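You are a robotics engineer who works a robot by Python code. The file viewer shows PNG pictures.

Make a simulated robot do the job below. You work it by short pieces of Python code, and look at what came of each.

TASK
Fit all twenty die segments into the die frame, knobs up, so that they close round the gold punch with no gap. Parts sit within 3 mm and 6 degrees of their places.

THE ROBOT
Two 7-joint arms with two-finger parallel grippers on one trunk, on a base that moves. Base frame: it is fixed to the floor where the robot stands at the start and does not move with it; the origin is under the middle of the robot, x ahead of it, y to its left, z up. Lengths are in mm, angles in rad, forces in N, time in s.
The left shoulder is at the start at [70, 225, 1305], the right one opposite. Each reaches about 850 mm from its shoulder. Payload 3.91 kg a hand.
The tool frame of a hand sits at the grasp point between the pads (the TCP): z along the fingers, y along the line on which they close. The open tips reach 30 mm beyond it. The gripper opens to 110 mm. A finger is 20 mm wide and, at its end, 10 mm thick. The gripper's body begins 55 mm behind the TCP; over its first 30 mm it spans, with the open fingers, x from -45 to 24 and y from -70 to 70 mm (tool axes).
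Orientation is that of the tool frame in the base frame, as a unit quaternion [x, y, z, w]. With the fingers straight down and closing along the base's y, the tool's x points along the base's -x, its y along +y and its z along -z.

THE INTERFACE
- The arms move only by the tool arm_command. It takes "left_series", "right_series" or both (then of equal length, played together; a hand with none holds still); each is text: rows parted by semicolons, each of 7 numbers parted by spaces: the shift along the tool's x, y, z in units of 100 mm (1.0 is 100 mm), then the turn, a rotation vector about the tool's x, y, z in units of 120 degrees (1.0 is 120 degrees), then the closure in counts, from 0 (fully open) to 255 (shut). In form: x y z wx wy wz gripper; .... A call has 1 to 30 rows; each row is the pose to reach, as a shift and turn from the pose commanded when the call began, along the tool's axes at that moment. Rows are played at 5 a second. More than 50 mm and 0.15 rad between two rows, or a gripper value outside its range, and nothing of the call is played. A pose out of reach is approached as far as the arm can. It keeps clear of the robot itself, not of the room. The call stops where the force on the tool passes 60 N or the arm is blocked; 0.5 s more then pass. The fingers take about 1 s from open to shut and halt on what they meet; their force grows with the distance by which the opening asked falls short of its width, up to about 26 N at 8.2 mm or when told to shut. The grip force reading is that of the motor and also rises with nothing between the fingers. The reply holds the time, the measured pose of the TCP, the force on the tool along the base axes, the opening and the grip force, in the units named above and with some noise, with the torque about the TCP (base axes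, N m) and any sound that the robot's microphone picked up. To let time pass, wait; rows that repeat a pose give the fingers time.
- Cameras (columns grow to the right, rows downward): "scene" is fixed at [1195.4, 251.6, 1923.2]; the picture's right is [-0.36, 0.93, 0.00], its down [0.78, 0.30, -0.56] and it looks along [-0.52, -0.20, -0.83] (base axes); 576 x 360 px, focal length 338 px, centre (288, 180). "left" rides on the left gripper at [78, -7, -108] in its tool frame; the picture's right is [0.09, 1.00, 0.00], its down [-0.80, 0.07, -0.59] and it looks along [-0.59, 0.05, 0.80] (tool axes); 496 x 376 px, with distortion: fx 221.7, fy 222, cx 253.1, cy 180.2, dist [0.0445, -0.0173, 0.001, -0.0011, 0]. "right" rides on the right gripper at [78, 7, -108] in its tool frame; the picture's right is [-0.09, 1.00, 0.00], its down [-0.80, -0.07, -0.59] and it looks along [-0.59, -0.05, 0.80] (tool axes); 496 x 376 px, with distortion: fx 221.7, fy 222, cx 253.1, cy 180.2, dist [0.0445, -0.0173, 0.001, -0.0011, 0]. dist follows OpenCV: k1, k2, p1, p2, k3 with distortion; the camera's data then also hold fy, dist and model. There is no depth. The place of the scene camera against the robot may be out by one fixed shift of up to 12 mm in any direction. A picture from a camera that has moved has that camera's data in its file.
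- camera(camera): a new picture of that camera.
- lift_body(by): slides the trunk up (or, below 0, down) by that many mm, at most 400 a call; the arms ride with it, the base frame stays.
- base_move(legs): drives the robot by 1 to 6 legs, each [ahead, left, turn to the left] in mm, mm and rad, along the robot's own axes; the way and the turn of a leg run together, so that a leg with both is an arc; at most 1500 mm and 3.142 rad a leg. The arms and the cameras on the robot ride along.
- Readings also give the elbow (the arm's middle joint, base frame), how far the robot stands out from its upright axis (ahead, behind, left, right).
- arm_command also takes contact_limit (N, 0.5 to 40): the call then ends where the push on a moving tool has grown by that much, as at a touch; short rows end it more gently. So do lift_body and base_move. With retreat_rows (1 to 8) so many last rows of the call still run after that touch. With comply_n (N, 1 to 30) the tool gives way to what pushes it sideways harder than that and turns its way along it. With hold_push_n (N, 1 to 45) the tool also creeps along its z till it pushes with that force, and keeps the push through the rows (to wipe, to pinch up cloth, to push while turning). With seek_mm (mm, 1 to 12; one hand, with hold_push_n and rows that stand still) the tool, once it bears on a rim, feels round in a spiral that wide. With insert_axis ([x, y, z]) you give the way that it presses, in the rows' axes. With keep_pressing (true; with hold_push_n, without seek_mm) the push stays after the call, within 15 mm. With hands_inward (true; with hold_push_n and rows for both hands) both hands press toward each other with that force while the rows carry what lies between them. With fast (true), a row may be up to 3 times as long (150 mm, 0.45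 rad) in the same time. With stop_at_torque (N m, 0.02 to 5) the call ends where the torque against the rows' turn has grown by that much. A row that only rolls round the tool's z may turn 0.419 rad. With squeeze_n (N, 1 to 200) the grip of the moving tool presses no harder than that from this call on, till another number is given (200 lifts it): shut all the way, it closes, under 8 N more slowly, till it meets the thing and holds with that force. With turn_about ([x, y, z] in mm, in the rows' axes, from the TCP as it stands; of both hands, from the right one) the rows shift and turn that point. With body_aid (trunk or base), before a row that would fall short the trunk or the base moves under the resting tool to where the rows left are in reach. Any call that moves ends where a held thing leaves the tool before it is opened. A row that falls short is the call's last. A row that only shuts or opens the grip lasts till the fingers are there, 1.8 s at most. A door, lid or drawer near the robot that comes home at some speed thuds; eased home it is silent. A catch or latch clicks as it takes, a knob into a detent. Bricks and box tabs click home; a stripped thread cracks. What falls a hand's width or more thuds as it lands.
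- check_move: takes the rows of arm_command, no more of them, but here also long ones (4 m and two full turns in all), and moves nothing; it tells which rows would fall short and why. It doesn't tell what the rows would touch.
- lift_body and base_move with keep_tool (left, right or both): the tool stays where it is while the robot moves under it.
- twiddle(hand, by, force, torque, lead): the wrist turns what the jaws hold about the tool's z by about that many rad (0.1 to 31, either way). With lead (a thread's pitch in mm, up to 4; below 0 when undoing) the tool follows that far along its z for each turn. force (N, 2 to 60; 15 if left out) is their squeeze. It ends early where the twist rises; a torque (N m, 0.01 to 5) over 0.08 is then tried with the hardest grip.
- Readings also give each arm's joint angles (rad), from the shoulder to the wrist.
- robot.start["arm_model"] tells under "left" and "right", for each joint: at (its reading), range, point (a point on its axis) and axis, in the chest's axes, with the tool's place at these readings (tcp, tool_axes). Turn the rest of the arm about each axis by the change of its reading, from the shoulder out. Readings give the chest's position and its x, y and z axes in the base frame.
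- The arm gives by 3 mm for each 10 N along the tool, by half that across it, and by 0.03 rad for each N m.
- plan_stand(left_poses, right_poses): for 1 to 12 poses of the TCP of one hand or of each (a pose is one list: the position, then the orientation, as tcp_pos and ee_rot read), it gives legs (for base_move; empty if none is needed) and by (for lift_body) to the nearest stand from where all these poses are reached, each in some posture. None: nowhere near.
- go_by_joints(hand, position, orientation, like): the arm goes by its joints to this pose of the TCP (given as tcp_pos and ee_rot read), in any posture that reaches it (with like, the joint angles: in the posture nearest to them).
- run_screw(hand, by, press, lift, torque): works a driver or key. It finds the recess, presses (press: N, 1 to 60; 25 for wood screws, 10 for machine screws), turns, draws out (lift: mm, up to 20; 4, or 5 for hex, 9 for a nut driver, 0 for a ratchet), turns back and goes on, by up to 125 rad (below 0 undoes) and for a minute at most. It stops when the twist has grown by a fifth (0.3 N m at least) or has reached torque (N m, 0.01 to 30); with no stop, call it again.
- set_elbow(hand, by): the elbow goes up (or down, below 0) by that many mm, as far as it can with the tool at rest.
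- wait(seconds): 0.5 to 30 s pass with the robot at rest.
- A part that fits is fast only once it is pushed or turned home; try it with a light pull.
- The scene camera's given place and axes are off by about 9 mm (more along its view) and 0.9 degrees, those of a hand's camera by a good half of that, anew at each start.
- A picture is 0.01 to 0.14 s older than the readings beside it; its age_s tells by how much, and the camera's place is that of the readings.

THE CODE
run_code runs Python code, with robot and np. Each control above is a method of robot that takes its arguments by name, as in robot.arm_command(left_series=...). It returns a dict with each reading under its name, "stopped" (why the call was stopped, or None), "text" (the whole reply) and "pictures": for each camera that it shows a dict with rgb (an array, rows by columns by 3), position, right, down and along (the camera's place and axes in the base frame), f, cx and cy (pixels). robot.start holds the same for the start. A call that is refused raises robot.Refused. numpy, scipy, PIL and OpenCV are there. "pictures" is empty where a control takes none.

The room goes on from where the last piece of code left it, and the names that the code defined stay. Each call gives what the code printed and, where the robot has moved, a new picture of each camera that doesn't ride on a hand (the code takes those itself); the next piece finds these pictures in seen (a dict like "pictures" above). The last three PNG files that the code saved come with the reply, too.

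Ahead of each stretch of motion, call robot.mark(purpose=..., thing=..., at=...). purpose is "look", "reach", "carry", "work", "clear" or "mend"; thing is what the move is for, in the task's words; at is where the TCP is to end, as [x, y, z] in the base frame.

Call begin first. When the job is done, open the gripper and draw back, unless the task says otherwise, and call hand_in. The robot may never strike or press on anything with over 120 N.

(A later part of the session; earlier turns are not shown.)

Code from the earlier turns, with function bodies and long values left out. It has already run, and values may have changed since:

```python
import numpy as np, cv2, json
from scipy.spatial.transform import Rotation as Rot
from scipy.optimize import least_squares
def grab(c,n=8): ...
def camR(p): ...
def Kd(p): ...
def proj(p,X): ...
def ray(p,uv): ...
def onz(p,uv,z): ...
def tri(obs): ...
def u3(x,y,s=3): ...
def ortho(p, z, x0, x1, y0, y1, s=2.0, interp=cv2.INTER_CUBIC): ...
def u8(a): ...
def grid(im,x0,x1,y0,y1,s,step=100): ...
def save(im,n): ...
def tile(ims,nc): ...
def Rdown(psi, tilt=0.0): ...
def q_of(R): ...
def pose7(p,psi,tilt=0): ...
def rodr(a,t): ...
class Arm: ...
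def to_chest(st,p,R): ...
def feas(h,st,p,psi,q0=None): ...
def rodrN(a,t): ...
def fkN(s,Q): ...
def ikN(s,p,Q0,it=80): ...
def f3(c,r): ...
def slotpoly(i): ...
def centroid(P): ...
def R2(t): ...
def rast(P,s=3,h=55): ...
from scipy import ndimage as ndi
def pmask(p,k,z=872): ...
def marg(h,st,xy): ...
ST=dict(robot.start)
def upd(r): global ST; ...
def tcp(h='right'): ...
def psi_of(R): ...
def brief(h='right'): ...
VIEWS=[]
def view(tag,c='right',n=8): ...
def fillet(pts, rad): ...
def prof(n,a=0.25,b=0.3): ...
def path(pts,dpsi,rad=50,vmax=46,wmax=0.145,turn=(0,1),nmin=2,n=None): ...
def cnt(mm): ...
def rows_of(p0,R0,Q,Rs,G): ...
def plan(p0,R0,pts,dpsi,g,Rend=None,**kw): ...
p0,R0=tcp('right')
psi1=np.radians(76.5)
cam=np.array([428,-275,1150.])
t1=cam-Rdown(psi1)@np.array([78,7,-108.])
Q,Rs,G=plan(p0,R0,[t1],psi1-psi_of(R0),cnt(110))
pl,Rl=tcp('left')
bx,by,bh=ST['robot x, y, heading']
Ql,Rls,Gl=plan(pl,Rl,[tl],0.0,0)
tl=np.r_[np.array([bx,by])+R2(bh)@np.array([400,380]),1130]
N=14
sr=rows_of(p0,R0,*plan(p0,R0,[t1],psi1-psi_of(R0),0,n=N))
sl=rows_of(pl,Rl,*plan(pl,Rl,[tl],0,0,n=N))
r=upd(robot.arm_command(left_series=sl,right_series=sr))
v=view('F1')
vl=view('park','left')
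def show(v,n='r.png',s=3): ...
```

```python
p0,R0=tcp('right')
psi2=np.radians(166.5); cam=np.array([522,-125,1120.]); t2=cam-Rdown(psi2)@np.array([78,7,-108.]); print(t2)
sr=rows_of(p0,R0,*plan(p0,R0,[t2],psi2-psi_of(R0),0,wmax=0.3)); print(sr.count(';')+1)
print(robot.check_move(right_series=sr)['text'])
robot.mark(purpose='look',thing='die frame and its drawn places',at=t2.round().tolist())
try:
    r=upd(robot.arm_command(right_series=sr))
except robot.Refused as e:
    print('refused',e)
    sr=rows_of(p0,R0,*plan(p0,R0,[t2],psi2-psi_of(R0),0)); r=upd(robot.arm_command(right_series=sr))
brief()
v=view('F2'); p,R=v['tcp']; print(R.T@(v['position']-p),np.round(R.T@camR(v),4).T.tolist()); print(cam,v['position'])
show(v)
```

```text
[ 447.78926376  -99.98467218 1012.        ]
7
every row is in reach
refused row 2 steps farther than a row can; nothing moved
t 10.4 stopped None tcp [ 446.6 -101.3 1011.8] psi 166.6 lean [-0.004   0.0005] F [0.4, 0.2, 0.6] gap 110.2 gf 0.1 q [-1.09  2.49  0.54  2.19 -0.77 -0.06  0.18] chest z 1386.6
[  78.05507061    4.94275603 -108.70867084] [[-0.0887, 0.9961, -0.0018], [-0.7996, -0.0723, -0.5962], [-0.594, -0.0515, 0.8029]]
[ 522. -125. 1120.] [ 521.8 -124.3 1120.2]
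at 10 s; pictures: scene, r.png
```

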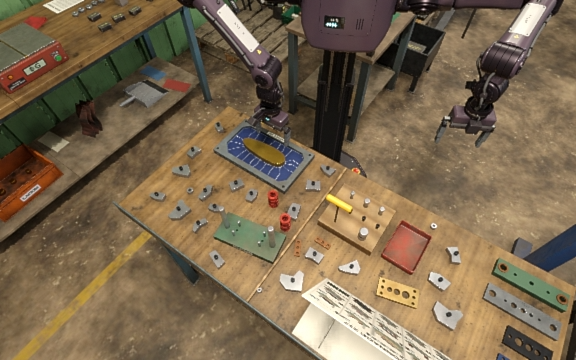

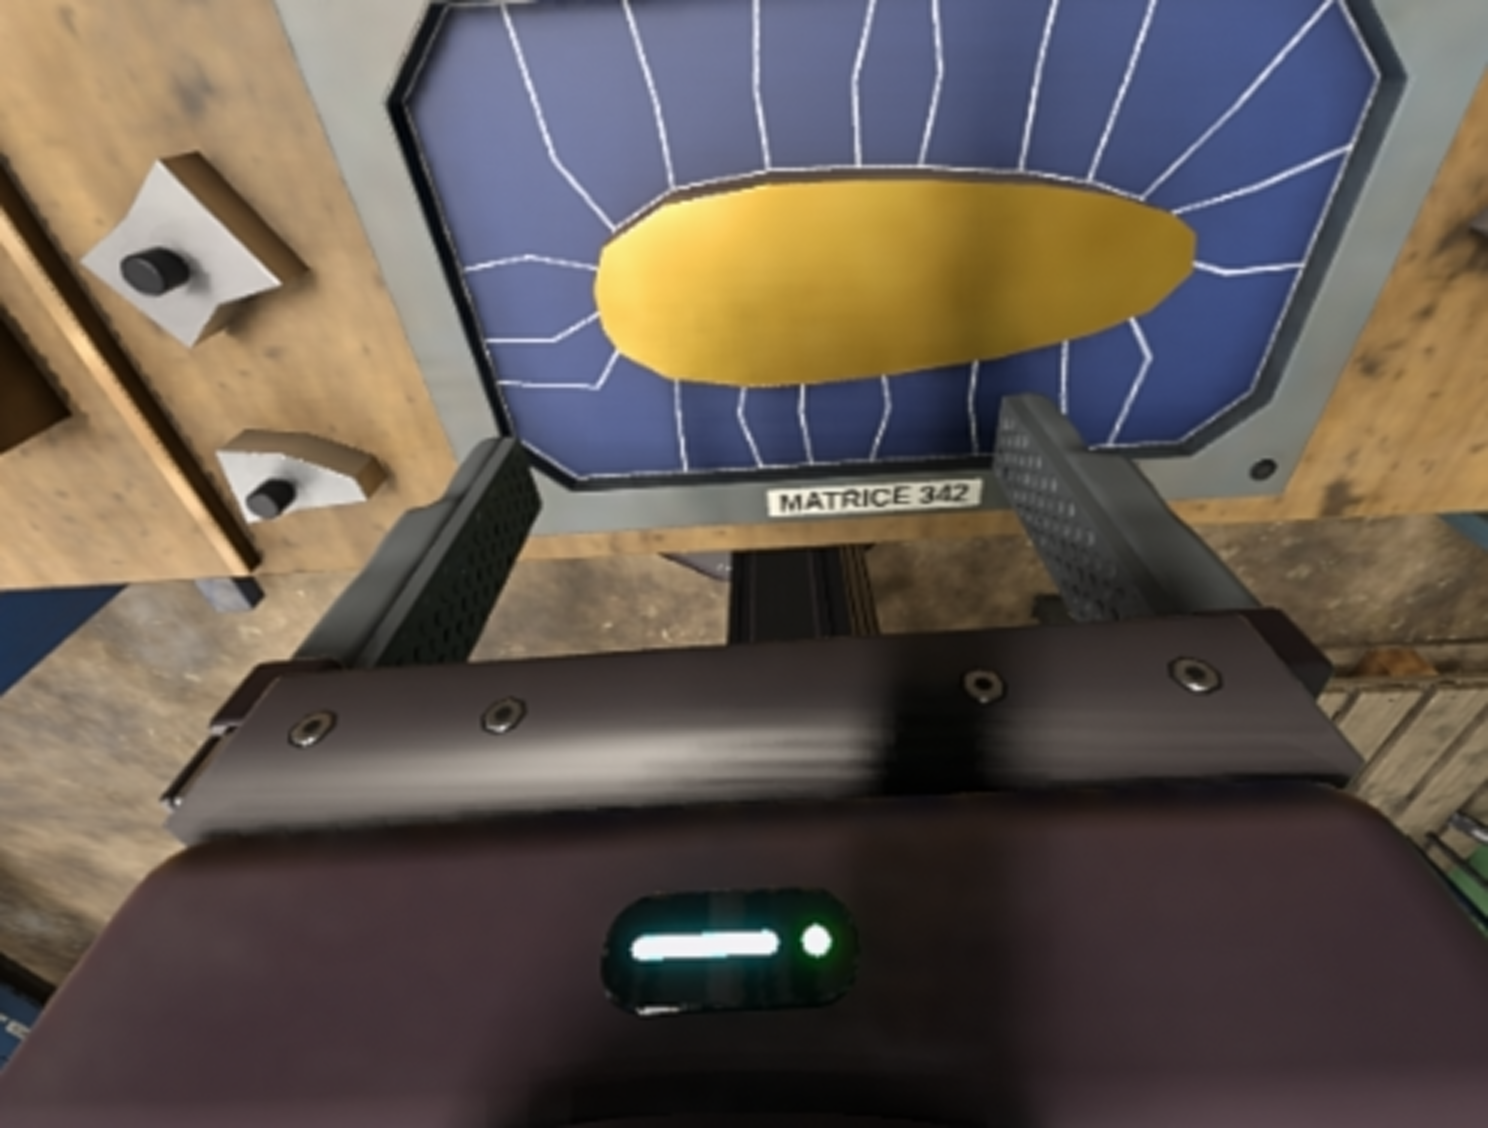

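```python
F1,F2=VIEWS[5],VIEWS[7]; print(F1['tag'],F2['tag'])
def crop(v,x0,x1,y0,y1,s=8): return cv2.resize(v['rgb'][y0:y1,x0:x1],None,fx=s,fy=s,interpolation=cv2.INTER_CUBIC)
save(np.vstack([crop(F2,10,230,0,90),crop(F1,160,380,0,90)]),'c.png')
b=(310,590,-330,50)
ims=[]
for w in (F1,F2):
    im=u8(ortho(w,862,*b,s=4))
    for i in range(20):
        P=slotpoly(i); cv2.polylines(im,[np.c_[(50-P[:,1])*4,(590-P[:,0])*4].astype(np.int32)],True,(255,0,0),1)
    save(im,'f%d.png'%w['id'])
```

```text
F1 F2
at 10 s; pictures: c.png, f5.png, f7.png
```

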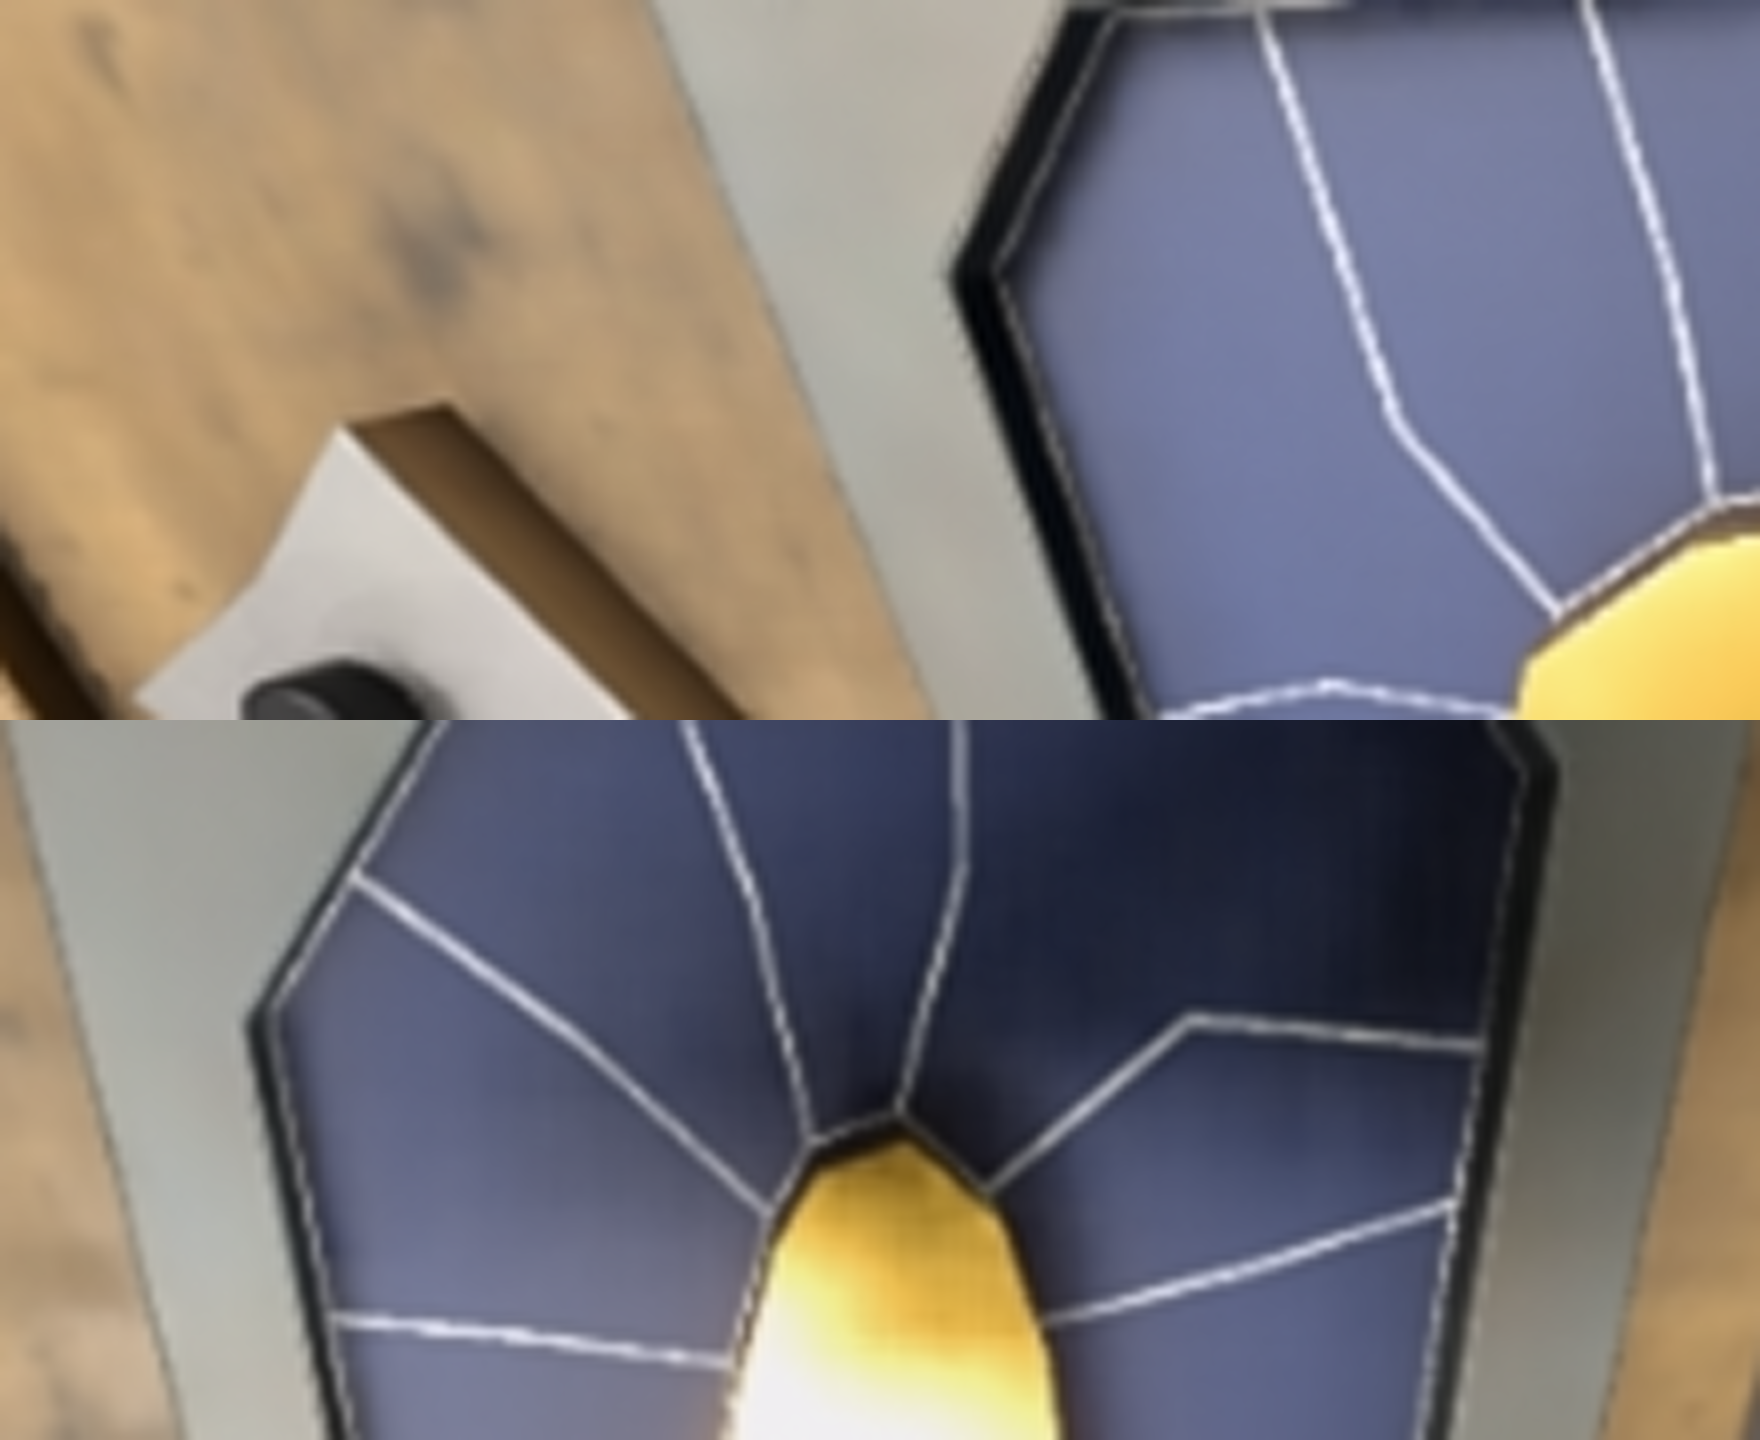

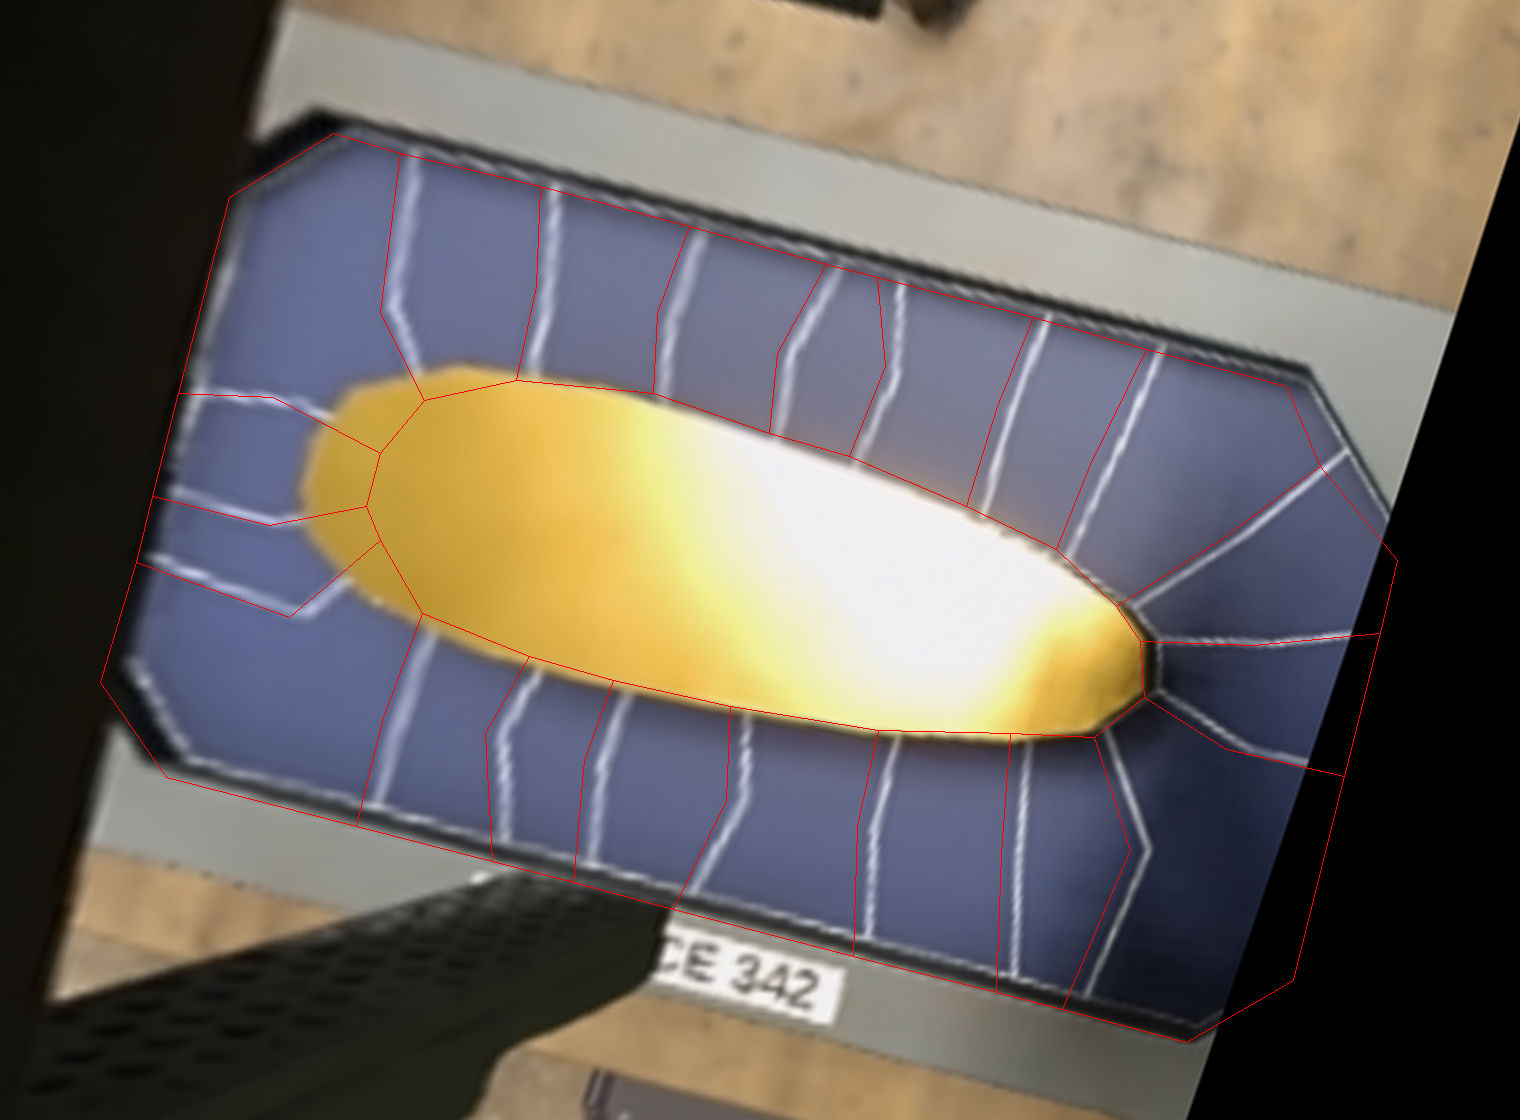

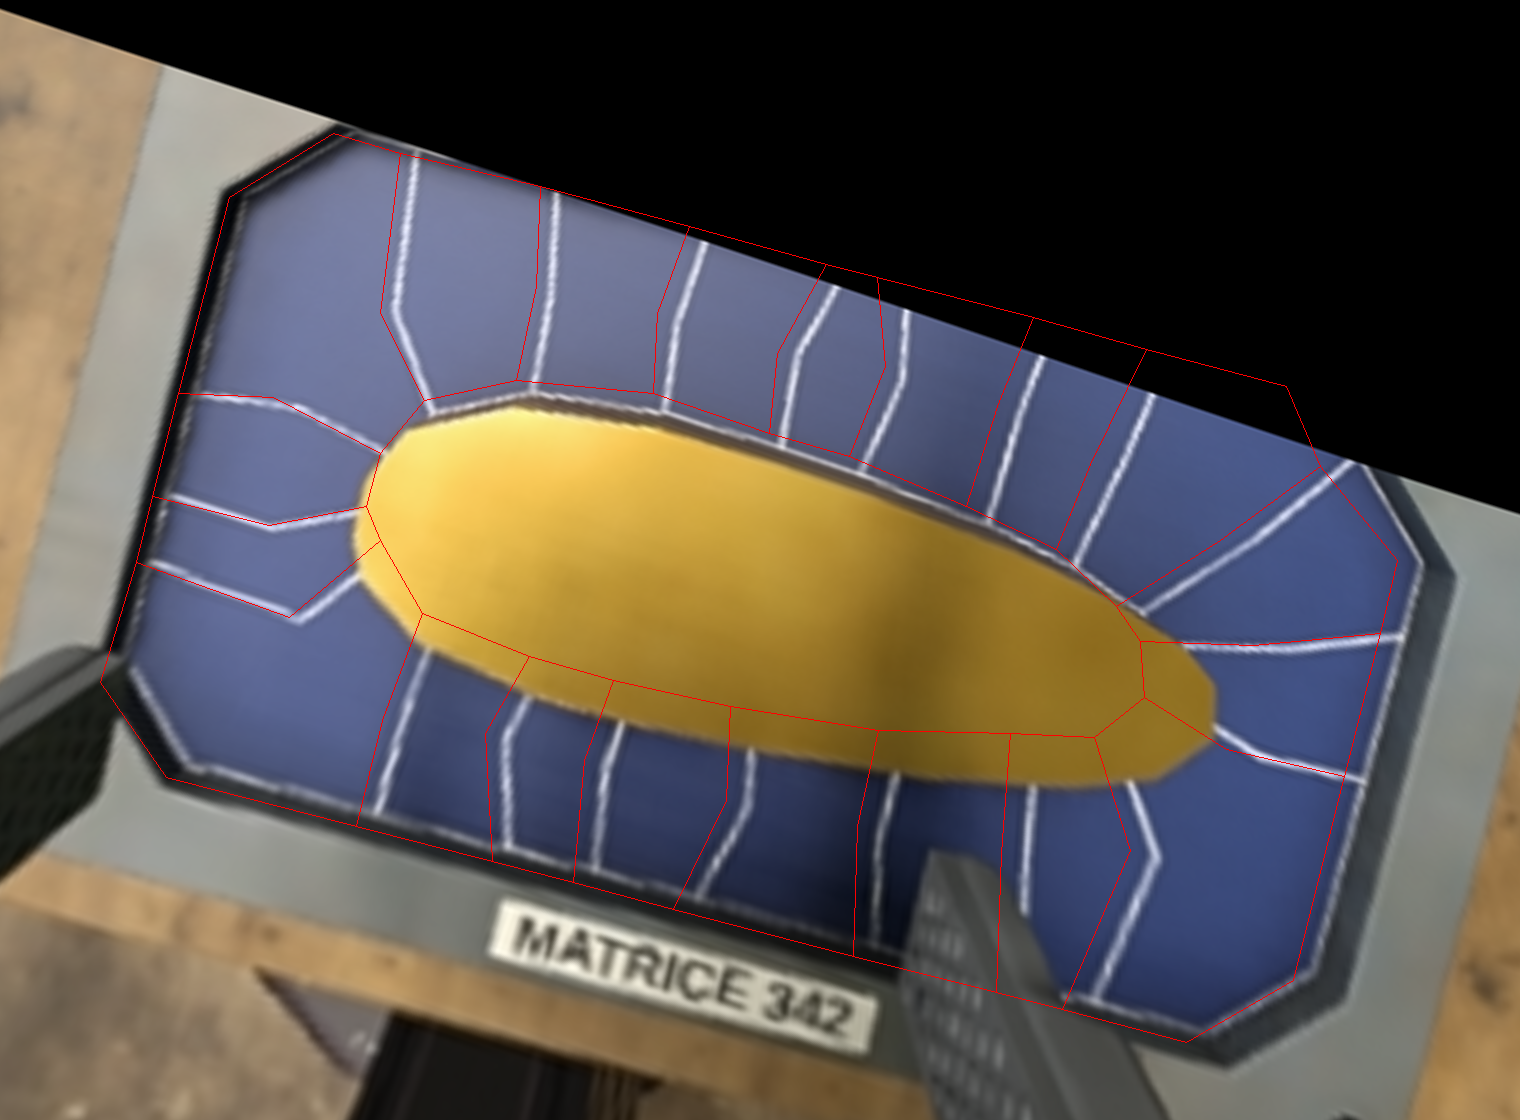

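```python
def f4(c,r): return np.array([590-r/4,50-c/4])
Dpx=[[(416,152),(396,305),(432,412)],[(557,190),(550,300),(536,392)],[(706,233),(678,320),(667,410)],[(845,272),(798,352),(783,445)],
[(908,288),(903,380),(863,470)],[(1053,325),(1015,420),(990,520)],[(1168,358),(1120,465),(1076,564)],[(1357,460),(1255,540),(1143,613)],
[(1403,636),(1285,650),(1168,645)],[(1364,780),(1258,755),(1165,695)],[(1095,1002),(1158,858),(1115,738)],[(1022,980),(1028,860),(1035,745)],
[(873,943),(880,840),(902,740)],[(698,898),(748,810),(752,720)],[(597,872),(606,778),(630,695)],[(508,848),(506,742),(542,675)],
[(378,813),(400,725),(437,625)],[(148,560),(298,620),(390,550)],[(166,495),(272,528),(378,510)],[(192,395),(290,403),(390,455)]]
DIV=np.array([[f4(*p) for p in d] for d in Dpx])
OCT=np.array([f4(*p) for p in [(243,200),(352,135),(1310,378),(1422,562),(1312,972),(1205,1032),(192,768),(130,668)]])
CORI={19:[0,1],6:[2],7:[3],9:[4,5],16:[6,7]}
DEDGE=[1]*7+[2]+[3]*2+[5]*7+[7]*3
def slotpoly(i):
    a=DIV[i];b=DIV[(i+1)%20]
    return np.array([a[2],a[1],a[0]]+[OCT[j] for j in CORI.get(i,[])]+[b[0],b[1],b[2]])
G=dict(zf=862.,zr=872.,zp=882.,mount=np.zeros(6),rimoff=0.5,punoff=0.5)
TC0=np.array([78,7,-108.])
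u,_,vt=np.linalg.svd(np.mean([w['tcp'][1].T@camR(w) for w in VIEWS if w['cam']=='right'],0)); RC0=u@vt
print(RC0.T)
def hand_meas(v):
    if 'hm' not in v:
        p,R=v['tcp']; Rc=v['R_raw'] if 'R_raw' in v else camR(v); R2_=Rc@RC0.T; pc=v.get('pos_raw',v['position'])
        v['R_raw']=Rc; v['pos_raw']=np.array(pc)
        Rm=Rot.from_rotvec(0.75*Rot.from_matrix(R2_@R.T).as_rotvec()).as_matrix()@R
        v['hm']=((p+pc-R2_@TC0)/2,Rm); v['d']=np.zeros(6)
    return v['hm']
def hand_of(v,d=None):
    p,R=hand_meas(v); d=v['d'] if d is None else d
    return p+d[:3],Rot.from_rotvec(d[3:]).as_matrix()@R
def cam_of(v,d=None,m=None):
    p,R=hand_of(v,d); m=G['mount'] if m is None else m
    return p+R@(TC0+m[:3]),R@Rot.from_rotvec(m[3:]).as_matrix()@RC0
def setcam(v):
    c,R=cam_of(v); v['position']=c; v['right'],v['down'],v['along']=R.T
def gmask(v,grow=1.5):
    gap=v['gap']; m=np.zeros((376,496),np.uint8)
    cam=dict(v); cam['position']=TC0+G['mount'][:3]; cam['right'],cam['down'],cam['along']=(Rot.from_rotvec(G['mount'][3:]).as_matrix()@RC0).T
    for s in (-1,1):
        for (z0,t0,w0),(z1,t1,w1) in [((30,10,10),(3,13,10.5)),((5,19,11),(-55,24,12))]:
            pts=[(x*(w+grow),s*(gap/2+y),z+grow) for z,t,w in((z0,t0,w0),(z1,t1,w1)) for x in(-1,1) for y in(-grow,t+grow)]
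            uv=proj(cam,np.array(pts,float)); uv=uv[uv[:,0]>-5000]
            cv2.fillConvexPoly(m,cv2.convexHull(np.round(uv).astype(np.int32)),1)
    cv2.fillPoly(m,[np.array([(0,228),(75,216),(120,217),(400,199),(496,190),(496,376),(0,376)])],1)
    m[:2]=1;m[:,:2]=1;m[:,-2:]=1
    return m>0
def inpoly(P,X):
    x,y=X[...,0],X[...,1]; c=np.zeros(x.shape,bool)
    for (x0,y0),(x1,y1) in zip(P,np.roll(P,-1,0)):
        if y0==y1: continue
        c^=((y0>y)!=(y1>y))&(x<(x1-x0)*(y-y0)/(y1-y0)+x0)
    return c
def offs(P,d):
    # offset polygon outward by d
    P=np.asarray(P); x,y=P.T; s=np.sign((x*np.roll(y,-1)-np.roll(x,-1)*y).sum())
    e=np.roll(P,-1,0)-P; e/=np.linalg.norm(e,axis=1,keepdims=True); n=s*np.c_[e[:,1],-e[:,0]]; m=np.roll(n,1,0)
    return P+d*(n+m)/(1+(n*m).sum(1))[:,None]
def hid(c,X,P,z0,z1):
    # is X hidden from camera c by prism P
    o=np.zeros(X.shape[:-1],bool)
    for z in np.linspace(z0,z1,6):
        t=(z-X[...,2])/(c[2]-X[...,2]); Y=X[...,:2]+t[...,None]*(c[:2]-X[...,:2])
        o|=inpoly(P,Y)&(t>1e-4)
    return o
def samp(v,X,img=None):
    uv=proj(v,X); img=v['rgb'] if img is None else img
    return np.stack([ndi.map_coordinates(img[...,k],[uv[...,1],uv[...,0]],order=3,mode='nearest') for k in range(3)],-1),uv
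def masked(m,uv):
    u=np.round(uv[...,0]).astype(int);w=np.round(uv[...,1]).astype(int); out=(u<0)|(u>495)|(w<0)|(w>375)
    return out|m[np.clip(w,0,375),np.clip(u,0,495)]
def nray(v,uv):
    K,d=Kd(v); n=cv2.undistortPointsIter(np.asarray(uv,float).reshape(-1,1,2),K,d,None,None,(3,50,1e-9)).reshape(-1,2); return np.c_[n,np.ones(len(n))]
# vertex table: 0..59 dividers, 60..67 octagon
SEG=[(3*i,3*i+1,0) for i in range(20)]+[(3*i+1,3*i+2,0) for i in range(20)]+[(60+j,60+(j+1)%8,1) for j in range(8)]+[(3*i+2,3*((i+1)%20)+2,2) for i in range(20)]
SEG+=[(60+j,60+(j+1)%8,3) for j in range(8)]+[(3*i+2,3*((i+1)%20)+2,4) for i in range(20)]
def verts(): return np.vstack([DIV.reshape(-1,2),OCT])
def meas_frame(v,w=3.0,kinds=(0,1,2,3,4)):
    setcam(v); Vt=verts(); gm=gmask(v); c=v['position']; out=[]
    pun=DIV[:,2]; occ=v.get('occ',[]); img=v['rgb']
    A=[]
    for si,(a,b,kind) in enumerate(SEG):
        if kind not in kinds: continue
        pa,pb=Vt[a],Vt[b]; Ln=np.linalg.norm(pb-pa); e=(pb-pa)/Ln; n=np.array([-e[1],e[0]])
        mg=3.0 if kind==0 else 2.5
        if Ln<2*mg+.5: continue
        for t in np.linspace(mg,Ln-mg,max(2,int(Ln/(2.5 if kind==0 else 4)))): A.append((si,kind,*(pa+e*t),*n))
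    A=np.array(A); kind=A[:,1].astype(int); z=np.array([G['zf']]*3+[G['zr'],G['zp']])[kind]
    X=np.c_[A[:,2:4],z]; N=np.c_[A[:,4:6],np.zeros(len(A))]
    uv0=proj(v,X); E=np.c_[N[:,1],-N[:,0],N[:,2]]
    dn=proj(v,X+N)-uv0; de=proj(v,X+E)-uv0; de/=np.linalg.norm(de,axis=1,keepdims=True)+1e-9
    ppm=np.abs(dn[:,0]*de[:,1]-dn[:,1]*de[:,0])  # px per mm across the line
    ok=(~masked(gm,uv0))&(ppm>0.25)
    A,kind,X,N,E,ppm=A[ok],kind[ok],X[ok],N[ok],E[ok],ppm[ok]
    if len(A)==0: v['fm']=None; return 0
    W=np.maximum(w*ppm,1.2); T=np.linspace(-1,1,41)[None]*(W[:,None]+1.5)   # px
    XX=X[:,None]+N[:,None]*(T/ppm[:,None])[...,None]
    I,uv=samp(v,XX); I=(I+samp(v,XX+E[:,None]*0.8)[0]+samp(v,XX-E[:,None]*0.8)[0])/3
    bad=masked(gm,uv).any(1)
    Xe=X[:,None]+N[:,None]*(np.array([-2,0,2.])[None]/ppm[:,None])[...,None]
    for P,z0,z1 in occ: bad|=hid(c,Xe,P,z0,z1).any(1)|(inpoly(P,Xe).any(1)&(z0<X[:,2]+3))
    hp=hid(c,Xe,pun,G['zf']+1,G['zp']); 
    tr=(G['zr']-G['zf'])/(c[2]-G['zf']); hr=~inpoly(OCT,Xe[...,:2]+tr*(c[:2]-Xe[...,:2]))
    bad|=(kind==0)&(hp.any(1)|hr.any(1))
    bad|=(kind==1)&(hp.any(1)|hr.any(1))
    face=((c[:2]-X[:,:2])*N[:,:2]).sum(1)/(c[2]-X[:,2])  # >0: camera on the +n side
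    cen=pun.mean(0); outw=np.sign(((X[:,:2]-cen)*N[:,:2]).sum(1))
    bad|=(kind==2)&(face*outw*20*ppm<2.5)
    bad|=(kind==3)&(np.abs(face)*10*ppm<2.0)&(face*outw<0)
    bad|=(kind==4)&(np.abs(face)*20*ppm<2.0)&(face*outw>0)
    res=[]
    for j in np.nonzero(~bad)[0]:
        t=T[j]; dt=t[1]-t[0]; inn=np.abs(t)<=W[j]
        if kind[j]<=2:
            y=I[j,:,:2].mean(1) if kind[j]!=2 else I[j,:,2]
            s=-ndi.gaussian_filter1d(y,0.6/dt,order=2,mode='nearest')/dt**2; thr=12 if kind[j]==0 else 8
        else:
            y=I[j,:,0]/255; y=y**1.0*255
            s=ndi.gaussian_filter1d(y,0.5/dt,order=1,mode='nearest')/dt*outw[j]*(1 if kind[j]==3 else -1); thr=8
            if kind[j]==4 and I[j,:,2].max()>235: continue
        k=np.argmax(np.where(inn,s,-1e9))
        if s[k]<thr or not(inn[k-1] and inn[k+1]): continue
        o=t[k]+dt*0.5*(s[k-1]-s[k+1])/(s[k-1]-2*s[k]+s[k+1])
        res.append((A[j,0],ppm[j],*(X[j]+N[j]*o/ppm[j])))
    if not res: v['fm']=None; return 0
    res=np.array(res); uv=proj(v,res[:,2:5])
    v['fm']=dict(si=res[:,0].astype(int),ppm=res[:,1],uv=uv,n=nray(v,uv)); return len(res)
SEGa=np.array(SEG); KW=np.array([1,0.5,0.5,0.5,0.4])
def fres(v,d,m,Vt,g):
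    f=v['fm']; c,R=cam_of(v,d,m); r=f['n']@R.T; sg=SEGa[f['si']]; kind=sg[:,2]
    z=np.array([g[0],g[0],g[0],g[1],g[2]])[kind]
    X=c[:2]+r[:,:2]*((z-c[2])/r[:,2])[:,None]; a=Vt[sg[:,0]]; e=Vt[sg[:,1]]-a; e/=np.linalg.norm(e,axis=1,keepdims=True)
    dist=(X-a)[:,1]*e[:,0]-(X-a)[:,0]*e[:,1]   # + = outward (clockwise order)
    return (dist-np.array([0,g[5],g[6],g[3],-g[4]])[kind])*f['ppm']*KW[kind]
def ba(vs,sig=0.25,verbose=True,extra=None):
    global DIV,OCT
    vs=[v for v in vs if v.get('fm') is not None]
    V0_=verts(); g0=np.array([G['zf'],G['zr'],G['zp'],G['rimoff'],G['punoff'],G.get('lo',0),G.get('li',0)])
    x0=np.r_[V0_.ravel(),g0,G['mount'],np.concatenate([v['d'] for v in vs])]
    ps=np.r_[[0.6]*3,[0.0012]*3]
    def fun(x):
        Vt=x[:136].reshape(-1,2); g=x[136:143]; m=x[143:149]; out=[]
        for i,v in enumerate(vs):
            d=x[149+6*i:155+6*i]; r=fres(v,d,m,Vt,g)/sig
            out+= [np.sign(r)*np.sqrt(np.log1p(r*r)), d/ps]
        a=Vt[60+np.array(DEDGE)]; e=Vt[60+(np.array(DEDGE)+1)%8]-a; e/=np.linalg.norm(e,axis=1,keepdims=True); q=Vt[0:60:3]-a
        out+=[(q[:,1]*e[:,0]-q[:,0]*e[:,1])/0.02,(Vt-V0_).ravel()/3,m/np.r_[[3]*3,[0.006]*3],(g[3:5]-0.3)/0.5,g[5:]/0.05]
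        E=Vt[[62,64,66,60]]-Vt[[61,63,65,67]]; E/=np.linalg.norm(E,axis=1,keepdims=True)
        out+=[(E*np.roll(E,1,0)).sum(1)/0.0005]
        if extra: out+=[extra(x,vs)]
        return np.concatenate(out)
    s=least_squares(fun,x0,x_scale=np.r_[np.ones(146),[.002]*3,np.tile([1,1,1,.002,.002,.002],len(vs))],max_nfev=15)
    x=s.x; Vt=x[:136].reshape(-1,2); DIV=Vt[:60].reshape(20,3,2).copy(); OCT=Vt[60:].copy()
    G['zf'],G['zr'],G['zp'],G['rimoff'],G['punoff'],G['lo'],G['li']=x[136:143]; G['mount']=x[143:149].copy()
    for i,v in enumerate(vs): v['d']=x[149+6*i:155+6*i].copy(); setcam(v)
    if verbose:
        sd=np.sqrt(np.diag(np.linalg.inv(s.jac.T@s.jac)))
        print('g',np.round(x[136:143],2),np.round(sd[136:143],2)); print('mount',np.round(x[143:146],2),np.round(x[146:149]*1000,1),'sd',np.round(sd[143:146],2),np.round(sd[146:149]*1000,1))
        for v in vs:
            r=fres(v,v['d'],G['mount'],Vt,x[136:143]); k=SEGa[v['fm']['si'],2]
            print(v['id'],v['tag'],len(r),[round(float(np.median(np.abs(r[k==j]/KW[j]))),2) if (k==j).any() else None for j in range(5)],np.round(v['d'][:3],1),np.round(v['d'][3:]*1000,1))
RV=[w for w in VIEWS if w['cam']=='right']
for w_,kinds in ((5,(0,)),(3,(0,1,2)),(3,(0,1,2,3,4)),(1.5,(0,1,2,3,4))):
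    for w in RV: meas_frame(w,w_,kinds)
    ba(RV,sig=0.5 if w_>2 else 0.25)
def drawframe(v,s=3):
    im=u8(cv2.resize(v['rgb'][:240],None,fx=s,fy=s,interpolation=cv2.INTER_CUBIC))
    cs,_=cv2.findContours(cv2.resize(gmask(v)[:240].astype(np.uint8),None,fx=s,fy=s),cv2.RETR_LIST,cv2.CHAIN_APPROX_NONE); cv2.drawContours(im,cs,-1,(0,255,255),1)
    if v.get('fm') is not None:
        for (a,b),k in zip(v['fm']['uv'],SEGa[v['fm']['si'],2]): cv2.circle(im,(int((a+.5)*s),int((b+.5)*s)),1,[(255,0,0),(0,255,0),(0,255,0),(255,0,255),(0,0,255)][k],-1)
    return im
save(np.vstack([drawframe(F1),drawframe(F2)]),'c.png')
```

```text
[[-8.78544984e-02  9.96133318e-01 -1.44015495e-05]
 [-8.00862911e-01 -7.06411202e-02 -5.94666655e-01]
 [-5.92368285e-01 -5.22326070e-02  8.03972369e-01]]
Traceback (most recent call last):
  File "code16", line 162, in <module>
    ba(RV,sig=0.5 if w_>2 else 0.25)
    ~~^^^^^^^^^^^^^^^^^^^^^^^^^^^^^^
  File "code16", line 154, in ba
    sd=np.sqrt(np.diag(np.linalg.inv(s.jac.T@s.jac)))
                       ~~~~~~~~~~~~~^^^^^^^^^^^^^^^
numpy.linalg.LinAlgError: Singular matrix
at 10 s; pictures: none, as the robot has not moved
```

```python
pri=lambda x,vs:(x[136:139]-[862,872,882])/20
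RV=[w for w in VIEWS if w['cam']=='right']
for w_,kinds in ((5,(0,)),(3,(0,1,2)),(3,(0,1,2,3,4)),(1.5,(0,1,2,3,4))):
    for w in RV: meas_frame(w,w_,kinds)
    ba(RV,sig=0.5 if w_>2 else 0.25,extra=pri)
def drawframe(v,s=3):
    im=u8(cv2.resize(v['rgb'][:240],None,fx=s,fy=s,interpolation=cv2.INTER_CUBIC))
    cs,_=cv2.findContours(cv2.resize(gmask(v)[:240].astype(np.uint8),None,fx=s,fy=s),cv2.RETR_LIST,cv2.CHAIN_APPROX_NONE); cv2.drawContours(im,cs,-1,(0,255,255),1)
    if v.get('fm') is not None:
        for (a,b),k in zip(v['fm']['uv'],SEGa[v['fm']['si'],2]): cv2.circle(im,(int((a+.5)*s),int((b+.5)*s)),1,[(255,0,0),(0,255,0),(0,255,0),(255,0,255),(0,0,255)][k],-1)
    return im
save(np.vstack([drawframe(F1),drawframe(F2)]),'c.png')
print(np.round(OCT,1))
```

```text
g [ 8.6238e+02  8.7200e+02  8.8200e+02  3.0000e-01  3.0000e-01  0.0000e+00
 -0.0000e+00] [19.98 20.   20.    0.5   0.5   0.05  0.05]
mount [0.32 0.04 0.  ] [-0.2  0.4 -0.1] sd [2.9  1.82 3.  ] [5.4 5.9 6. ]
5 F1 5 [0.04, None, None, None, None] [-0.  0. -0.] [ 0.  0. -0.]
7 F2 4 [0.03, None, None, None, None] [0. 0. 0.] [ 0. -0.  0.]
g [ 8.6667e+02  8.7200e+02  8.8200e+02  3.0000e-01  3.0000e-01 -1.0000e-02
 -0.0000e+00] [ 3.06 20.   20.    0.5   0.5   0.05  0.05]
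mount [ 0.85 -0.65  0.06] [-0.4 -4.8  0.7] sd [0.66 0.61 2.96] [1.2 1.5 2.4]
2 start 148 [0.08, 0.05, 0.25, None, None] [ 0.1 -0.7 -0.2] [-1.  -0.1  0. ]
3 A 364 [0.06, 0.11, None, None, None] [-0.2 -0.   0.2] [ 0.5  0.4 -0.3]
5 F1 407 [0.07, 0.09, None, None, None] [-1.  -0.   0.1] [ 0.2  0.7 -0. ]
7 F2 489 [0.06, 0.09, 0.08, None, None] [-0.2  0.3 -0.1] [0.3 0.3 0.2]
g [ 8.6705e+02  8.7800e+02  8.8688e+02  6.0000e-01  1.7000e-01 -0.0000e+00
 -1.0000e-02] [2.99 3.02 3.06 0.2  0.22 0.05 0.05]
mount [ 0.59 -0.12  0.32] [ 0.4 -4.6  0.9] sd [0.6  0.59 2.9 ] [1.1 1.3 2.3]
2 start 494 [0.08, 0.14, 0.28, 0.11, 0.26] [ 0.2 -0.5 -0.2] [-0.8 -0.2  0. ]
3 A 423 [0.05, None, None, 0.07, 0.21] [-0.2  0.2  0. ] [ 0.4  0.4 -0.3]
5 F1 464 [0.07, 0.09, None, 0.06, 0.24] [-0.7 -0.   0. ] [0.3 0.6 0. ]
7 F2 584 [0.06, 0.09, 0.21, 0.04, 0.47] [-0.   0.5  0.1] [0.3 0.  0.3]
g [ 8.6741e+02  8.7829e+02  8.9059e+02  7.3000e-01  3.4000e-01 -1.0000e-02
 -0.0000e+00] [2.98 2.98 2.98 0.1  0.11 0.05 0.05]
mount [ 0.62 -0.04  0.43] [ 0.3 -5.   1.1] sd [0.5  0.51 2.9 ] [0.8 0.8 2.2]
2 start 585 [0.07, 0.12, 0.18, 0.11, 0.07] [ 0.2 -0.2  0. ] [-1.3 -0.2 -0.2]
3 A 520 [0.05, 0.11, None, 0.04, 0.08] [-0.2  0.2 -0.1] [ 0.5  0.4 -0.3]
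5 F1 574 [0.07, 0.11, None, 0.08, 0.11] [-0.5 -0.1 -0. ] [0.9 0.6 0.1]
7 F2 703 [0.06, 0.09, 0.09, 0.07, 0.09] [-0.1  0.5  0.1] [-0.  -0.5  0.4]
[[ 540.   -14.1]
 [ 555.4  -40.7]
 [ 493.4 -276.2]
 [ 449.9 -301.3]
 [ 350.7 -275.1]
 [ 335.3 -248.4]
 [ 400.9    0. ]
 [ 427.4   15.6]]
at 10 s; pictures: c.png
```

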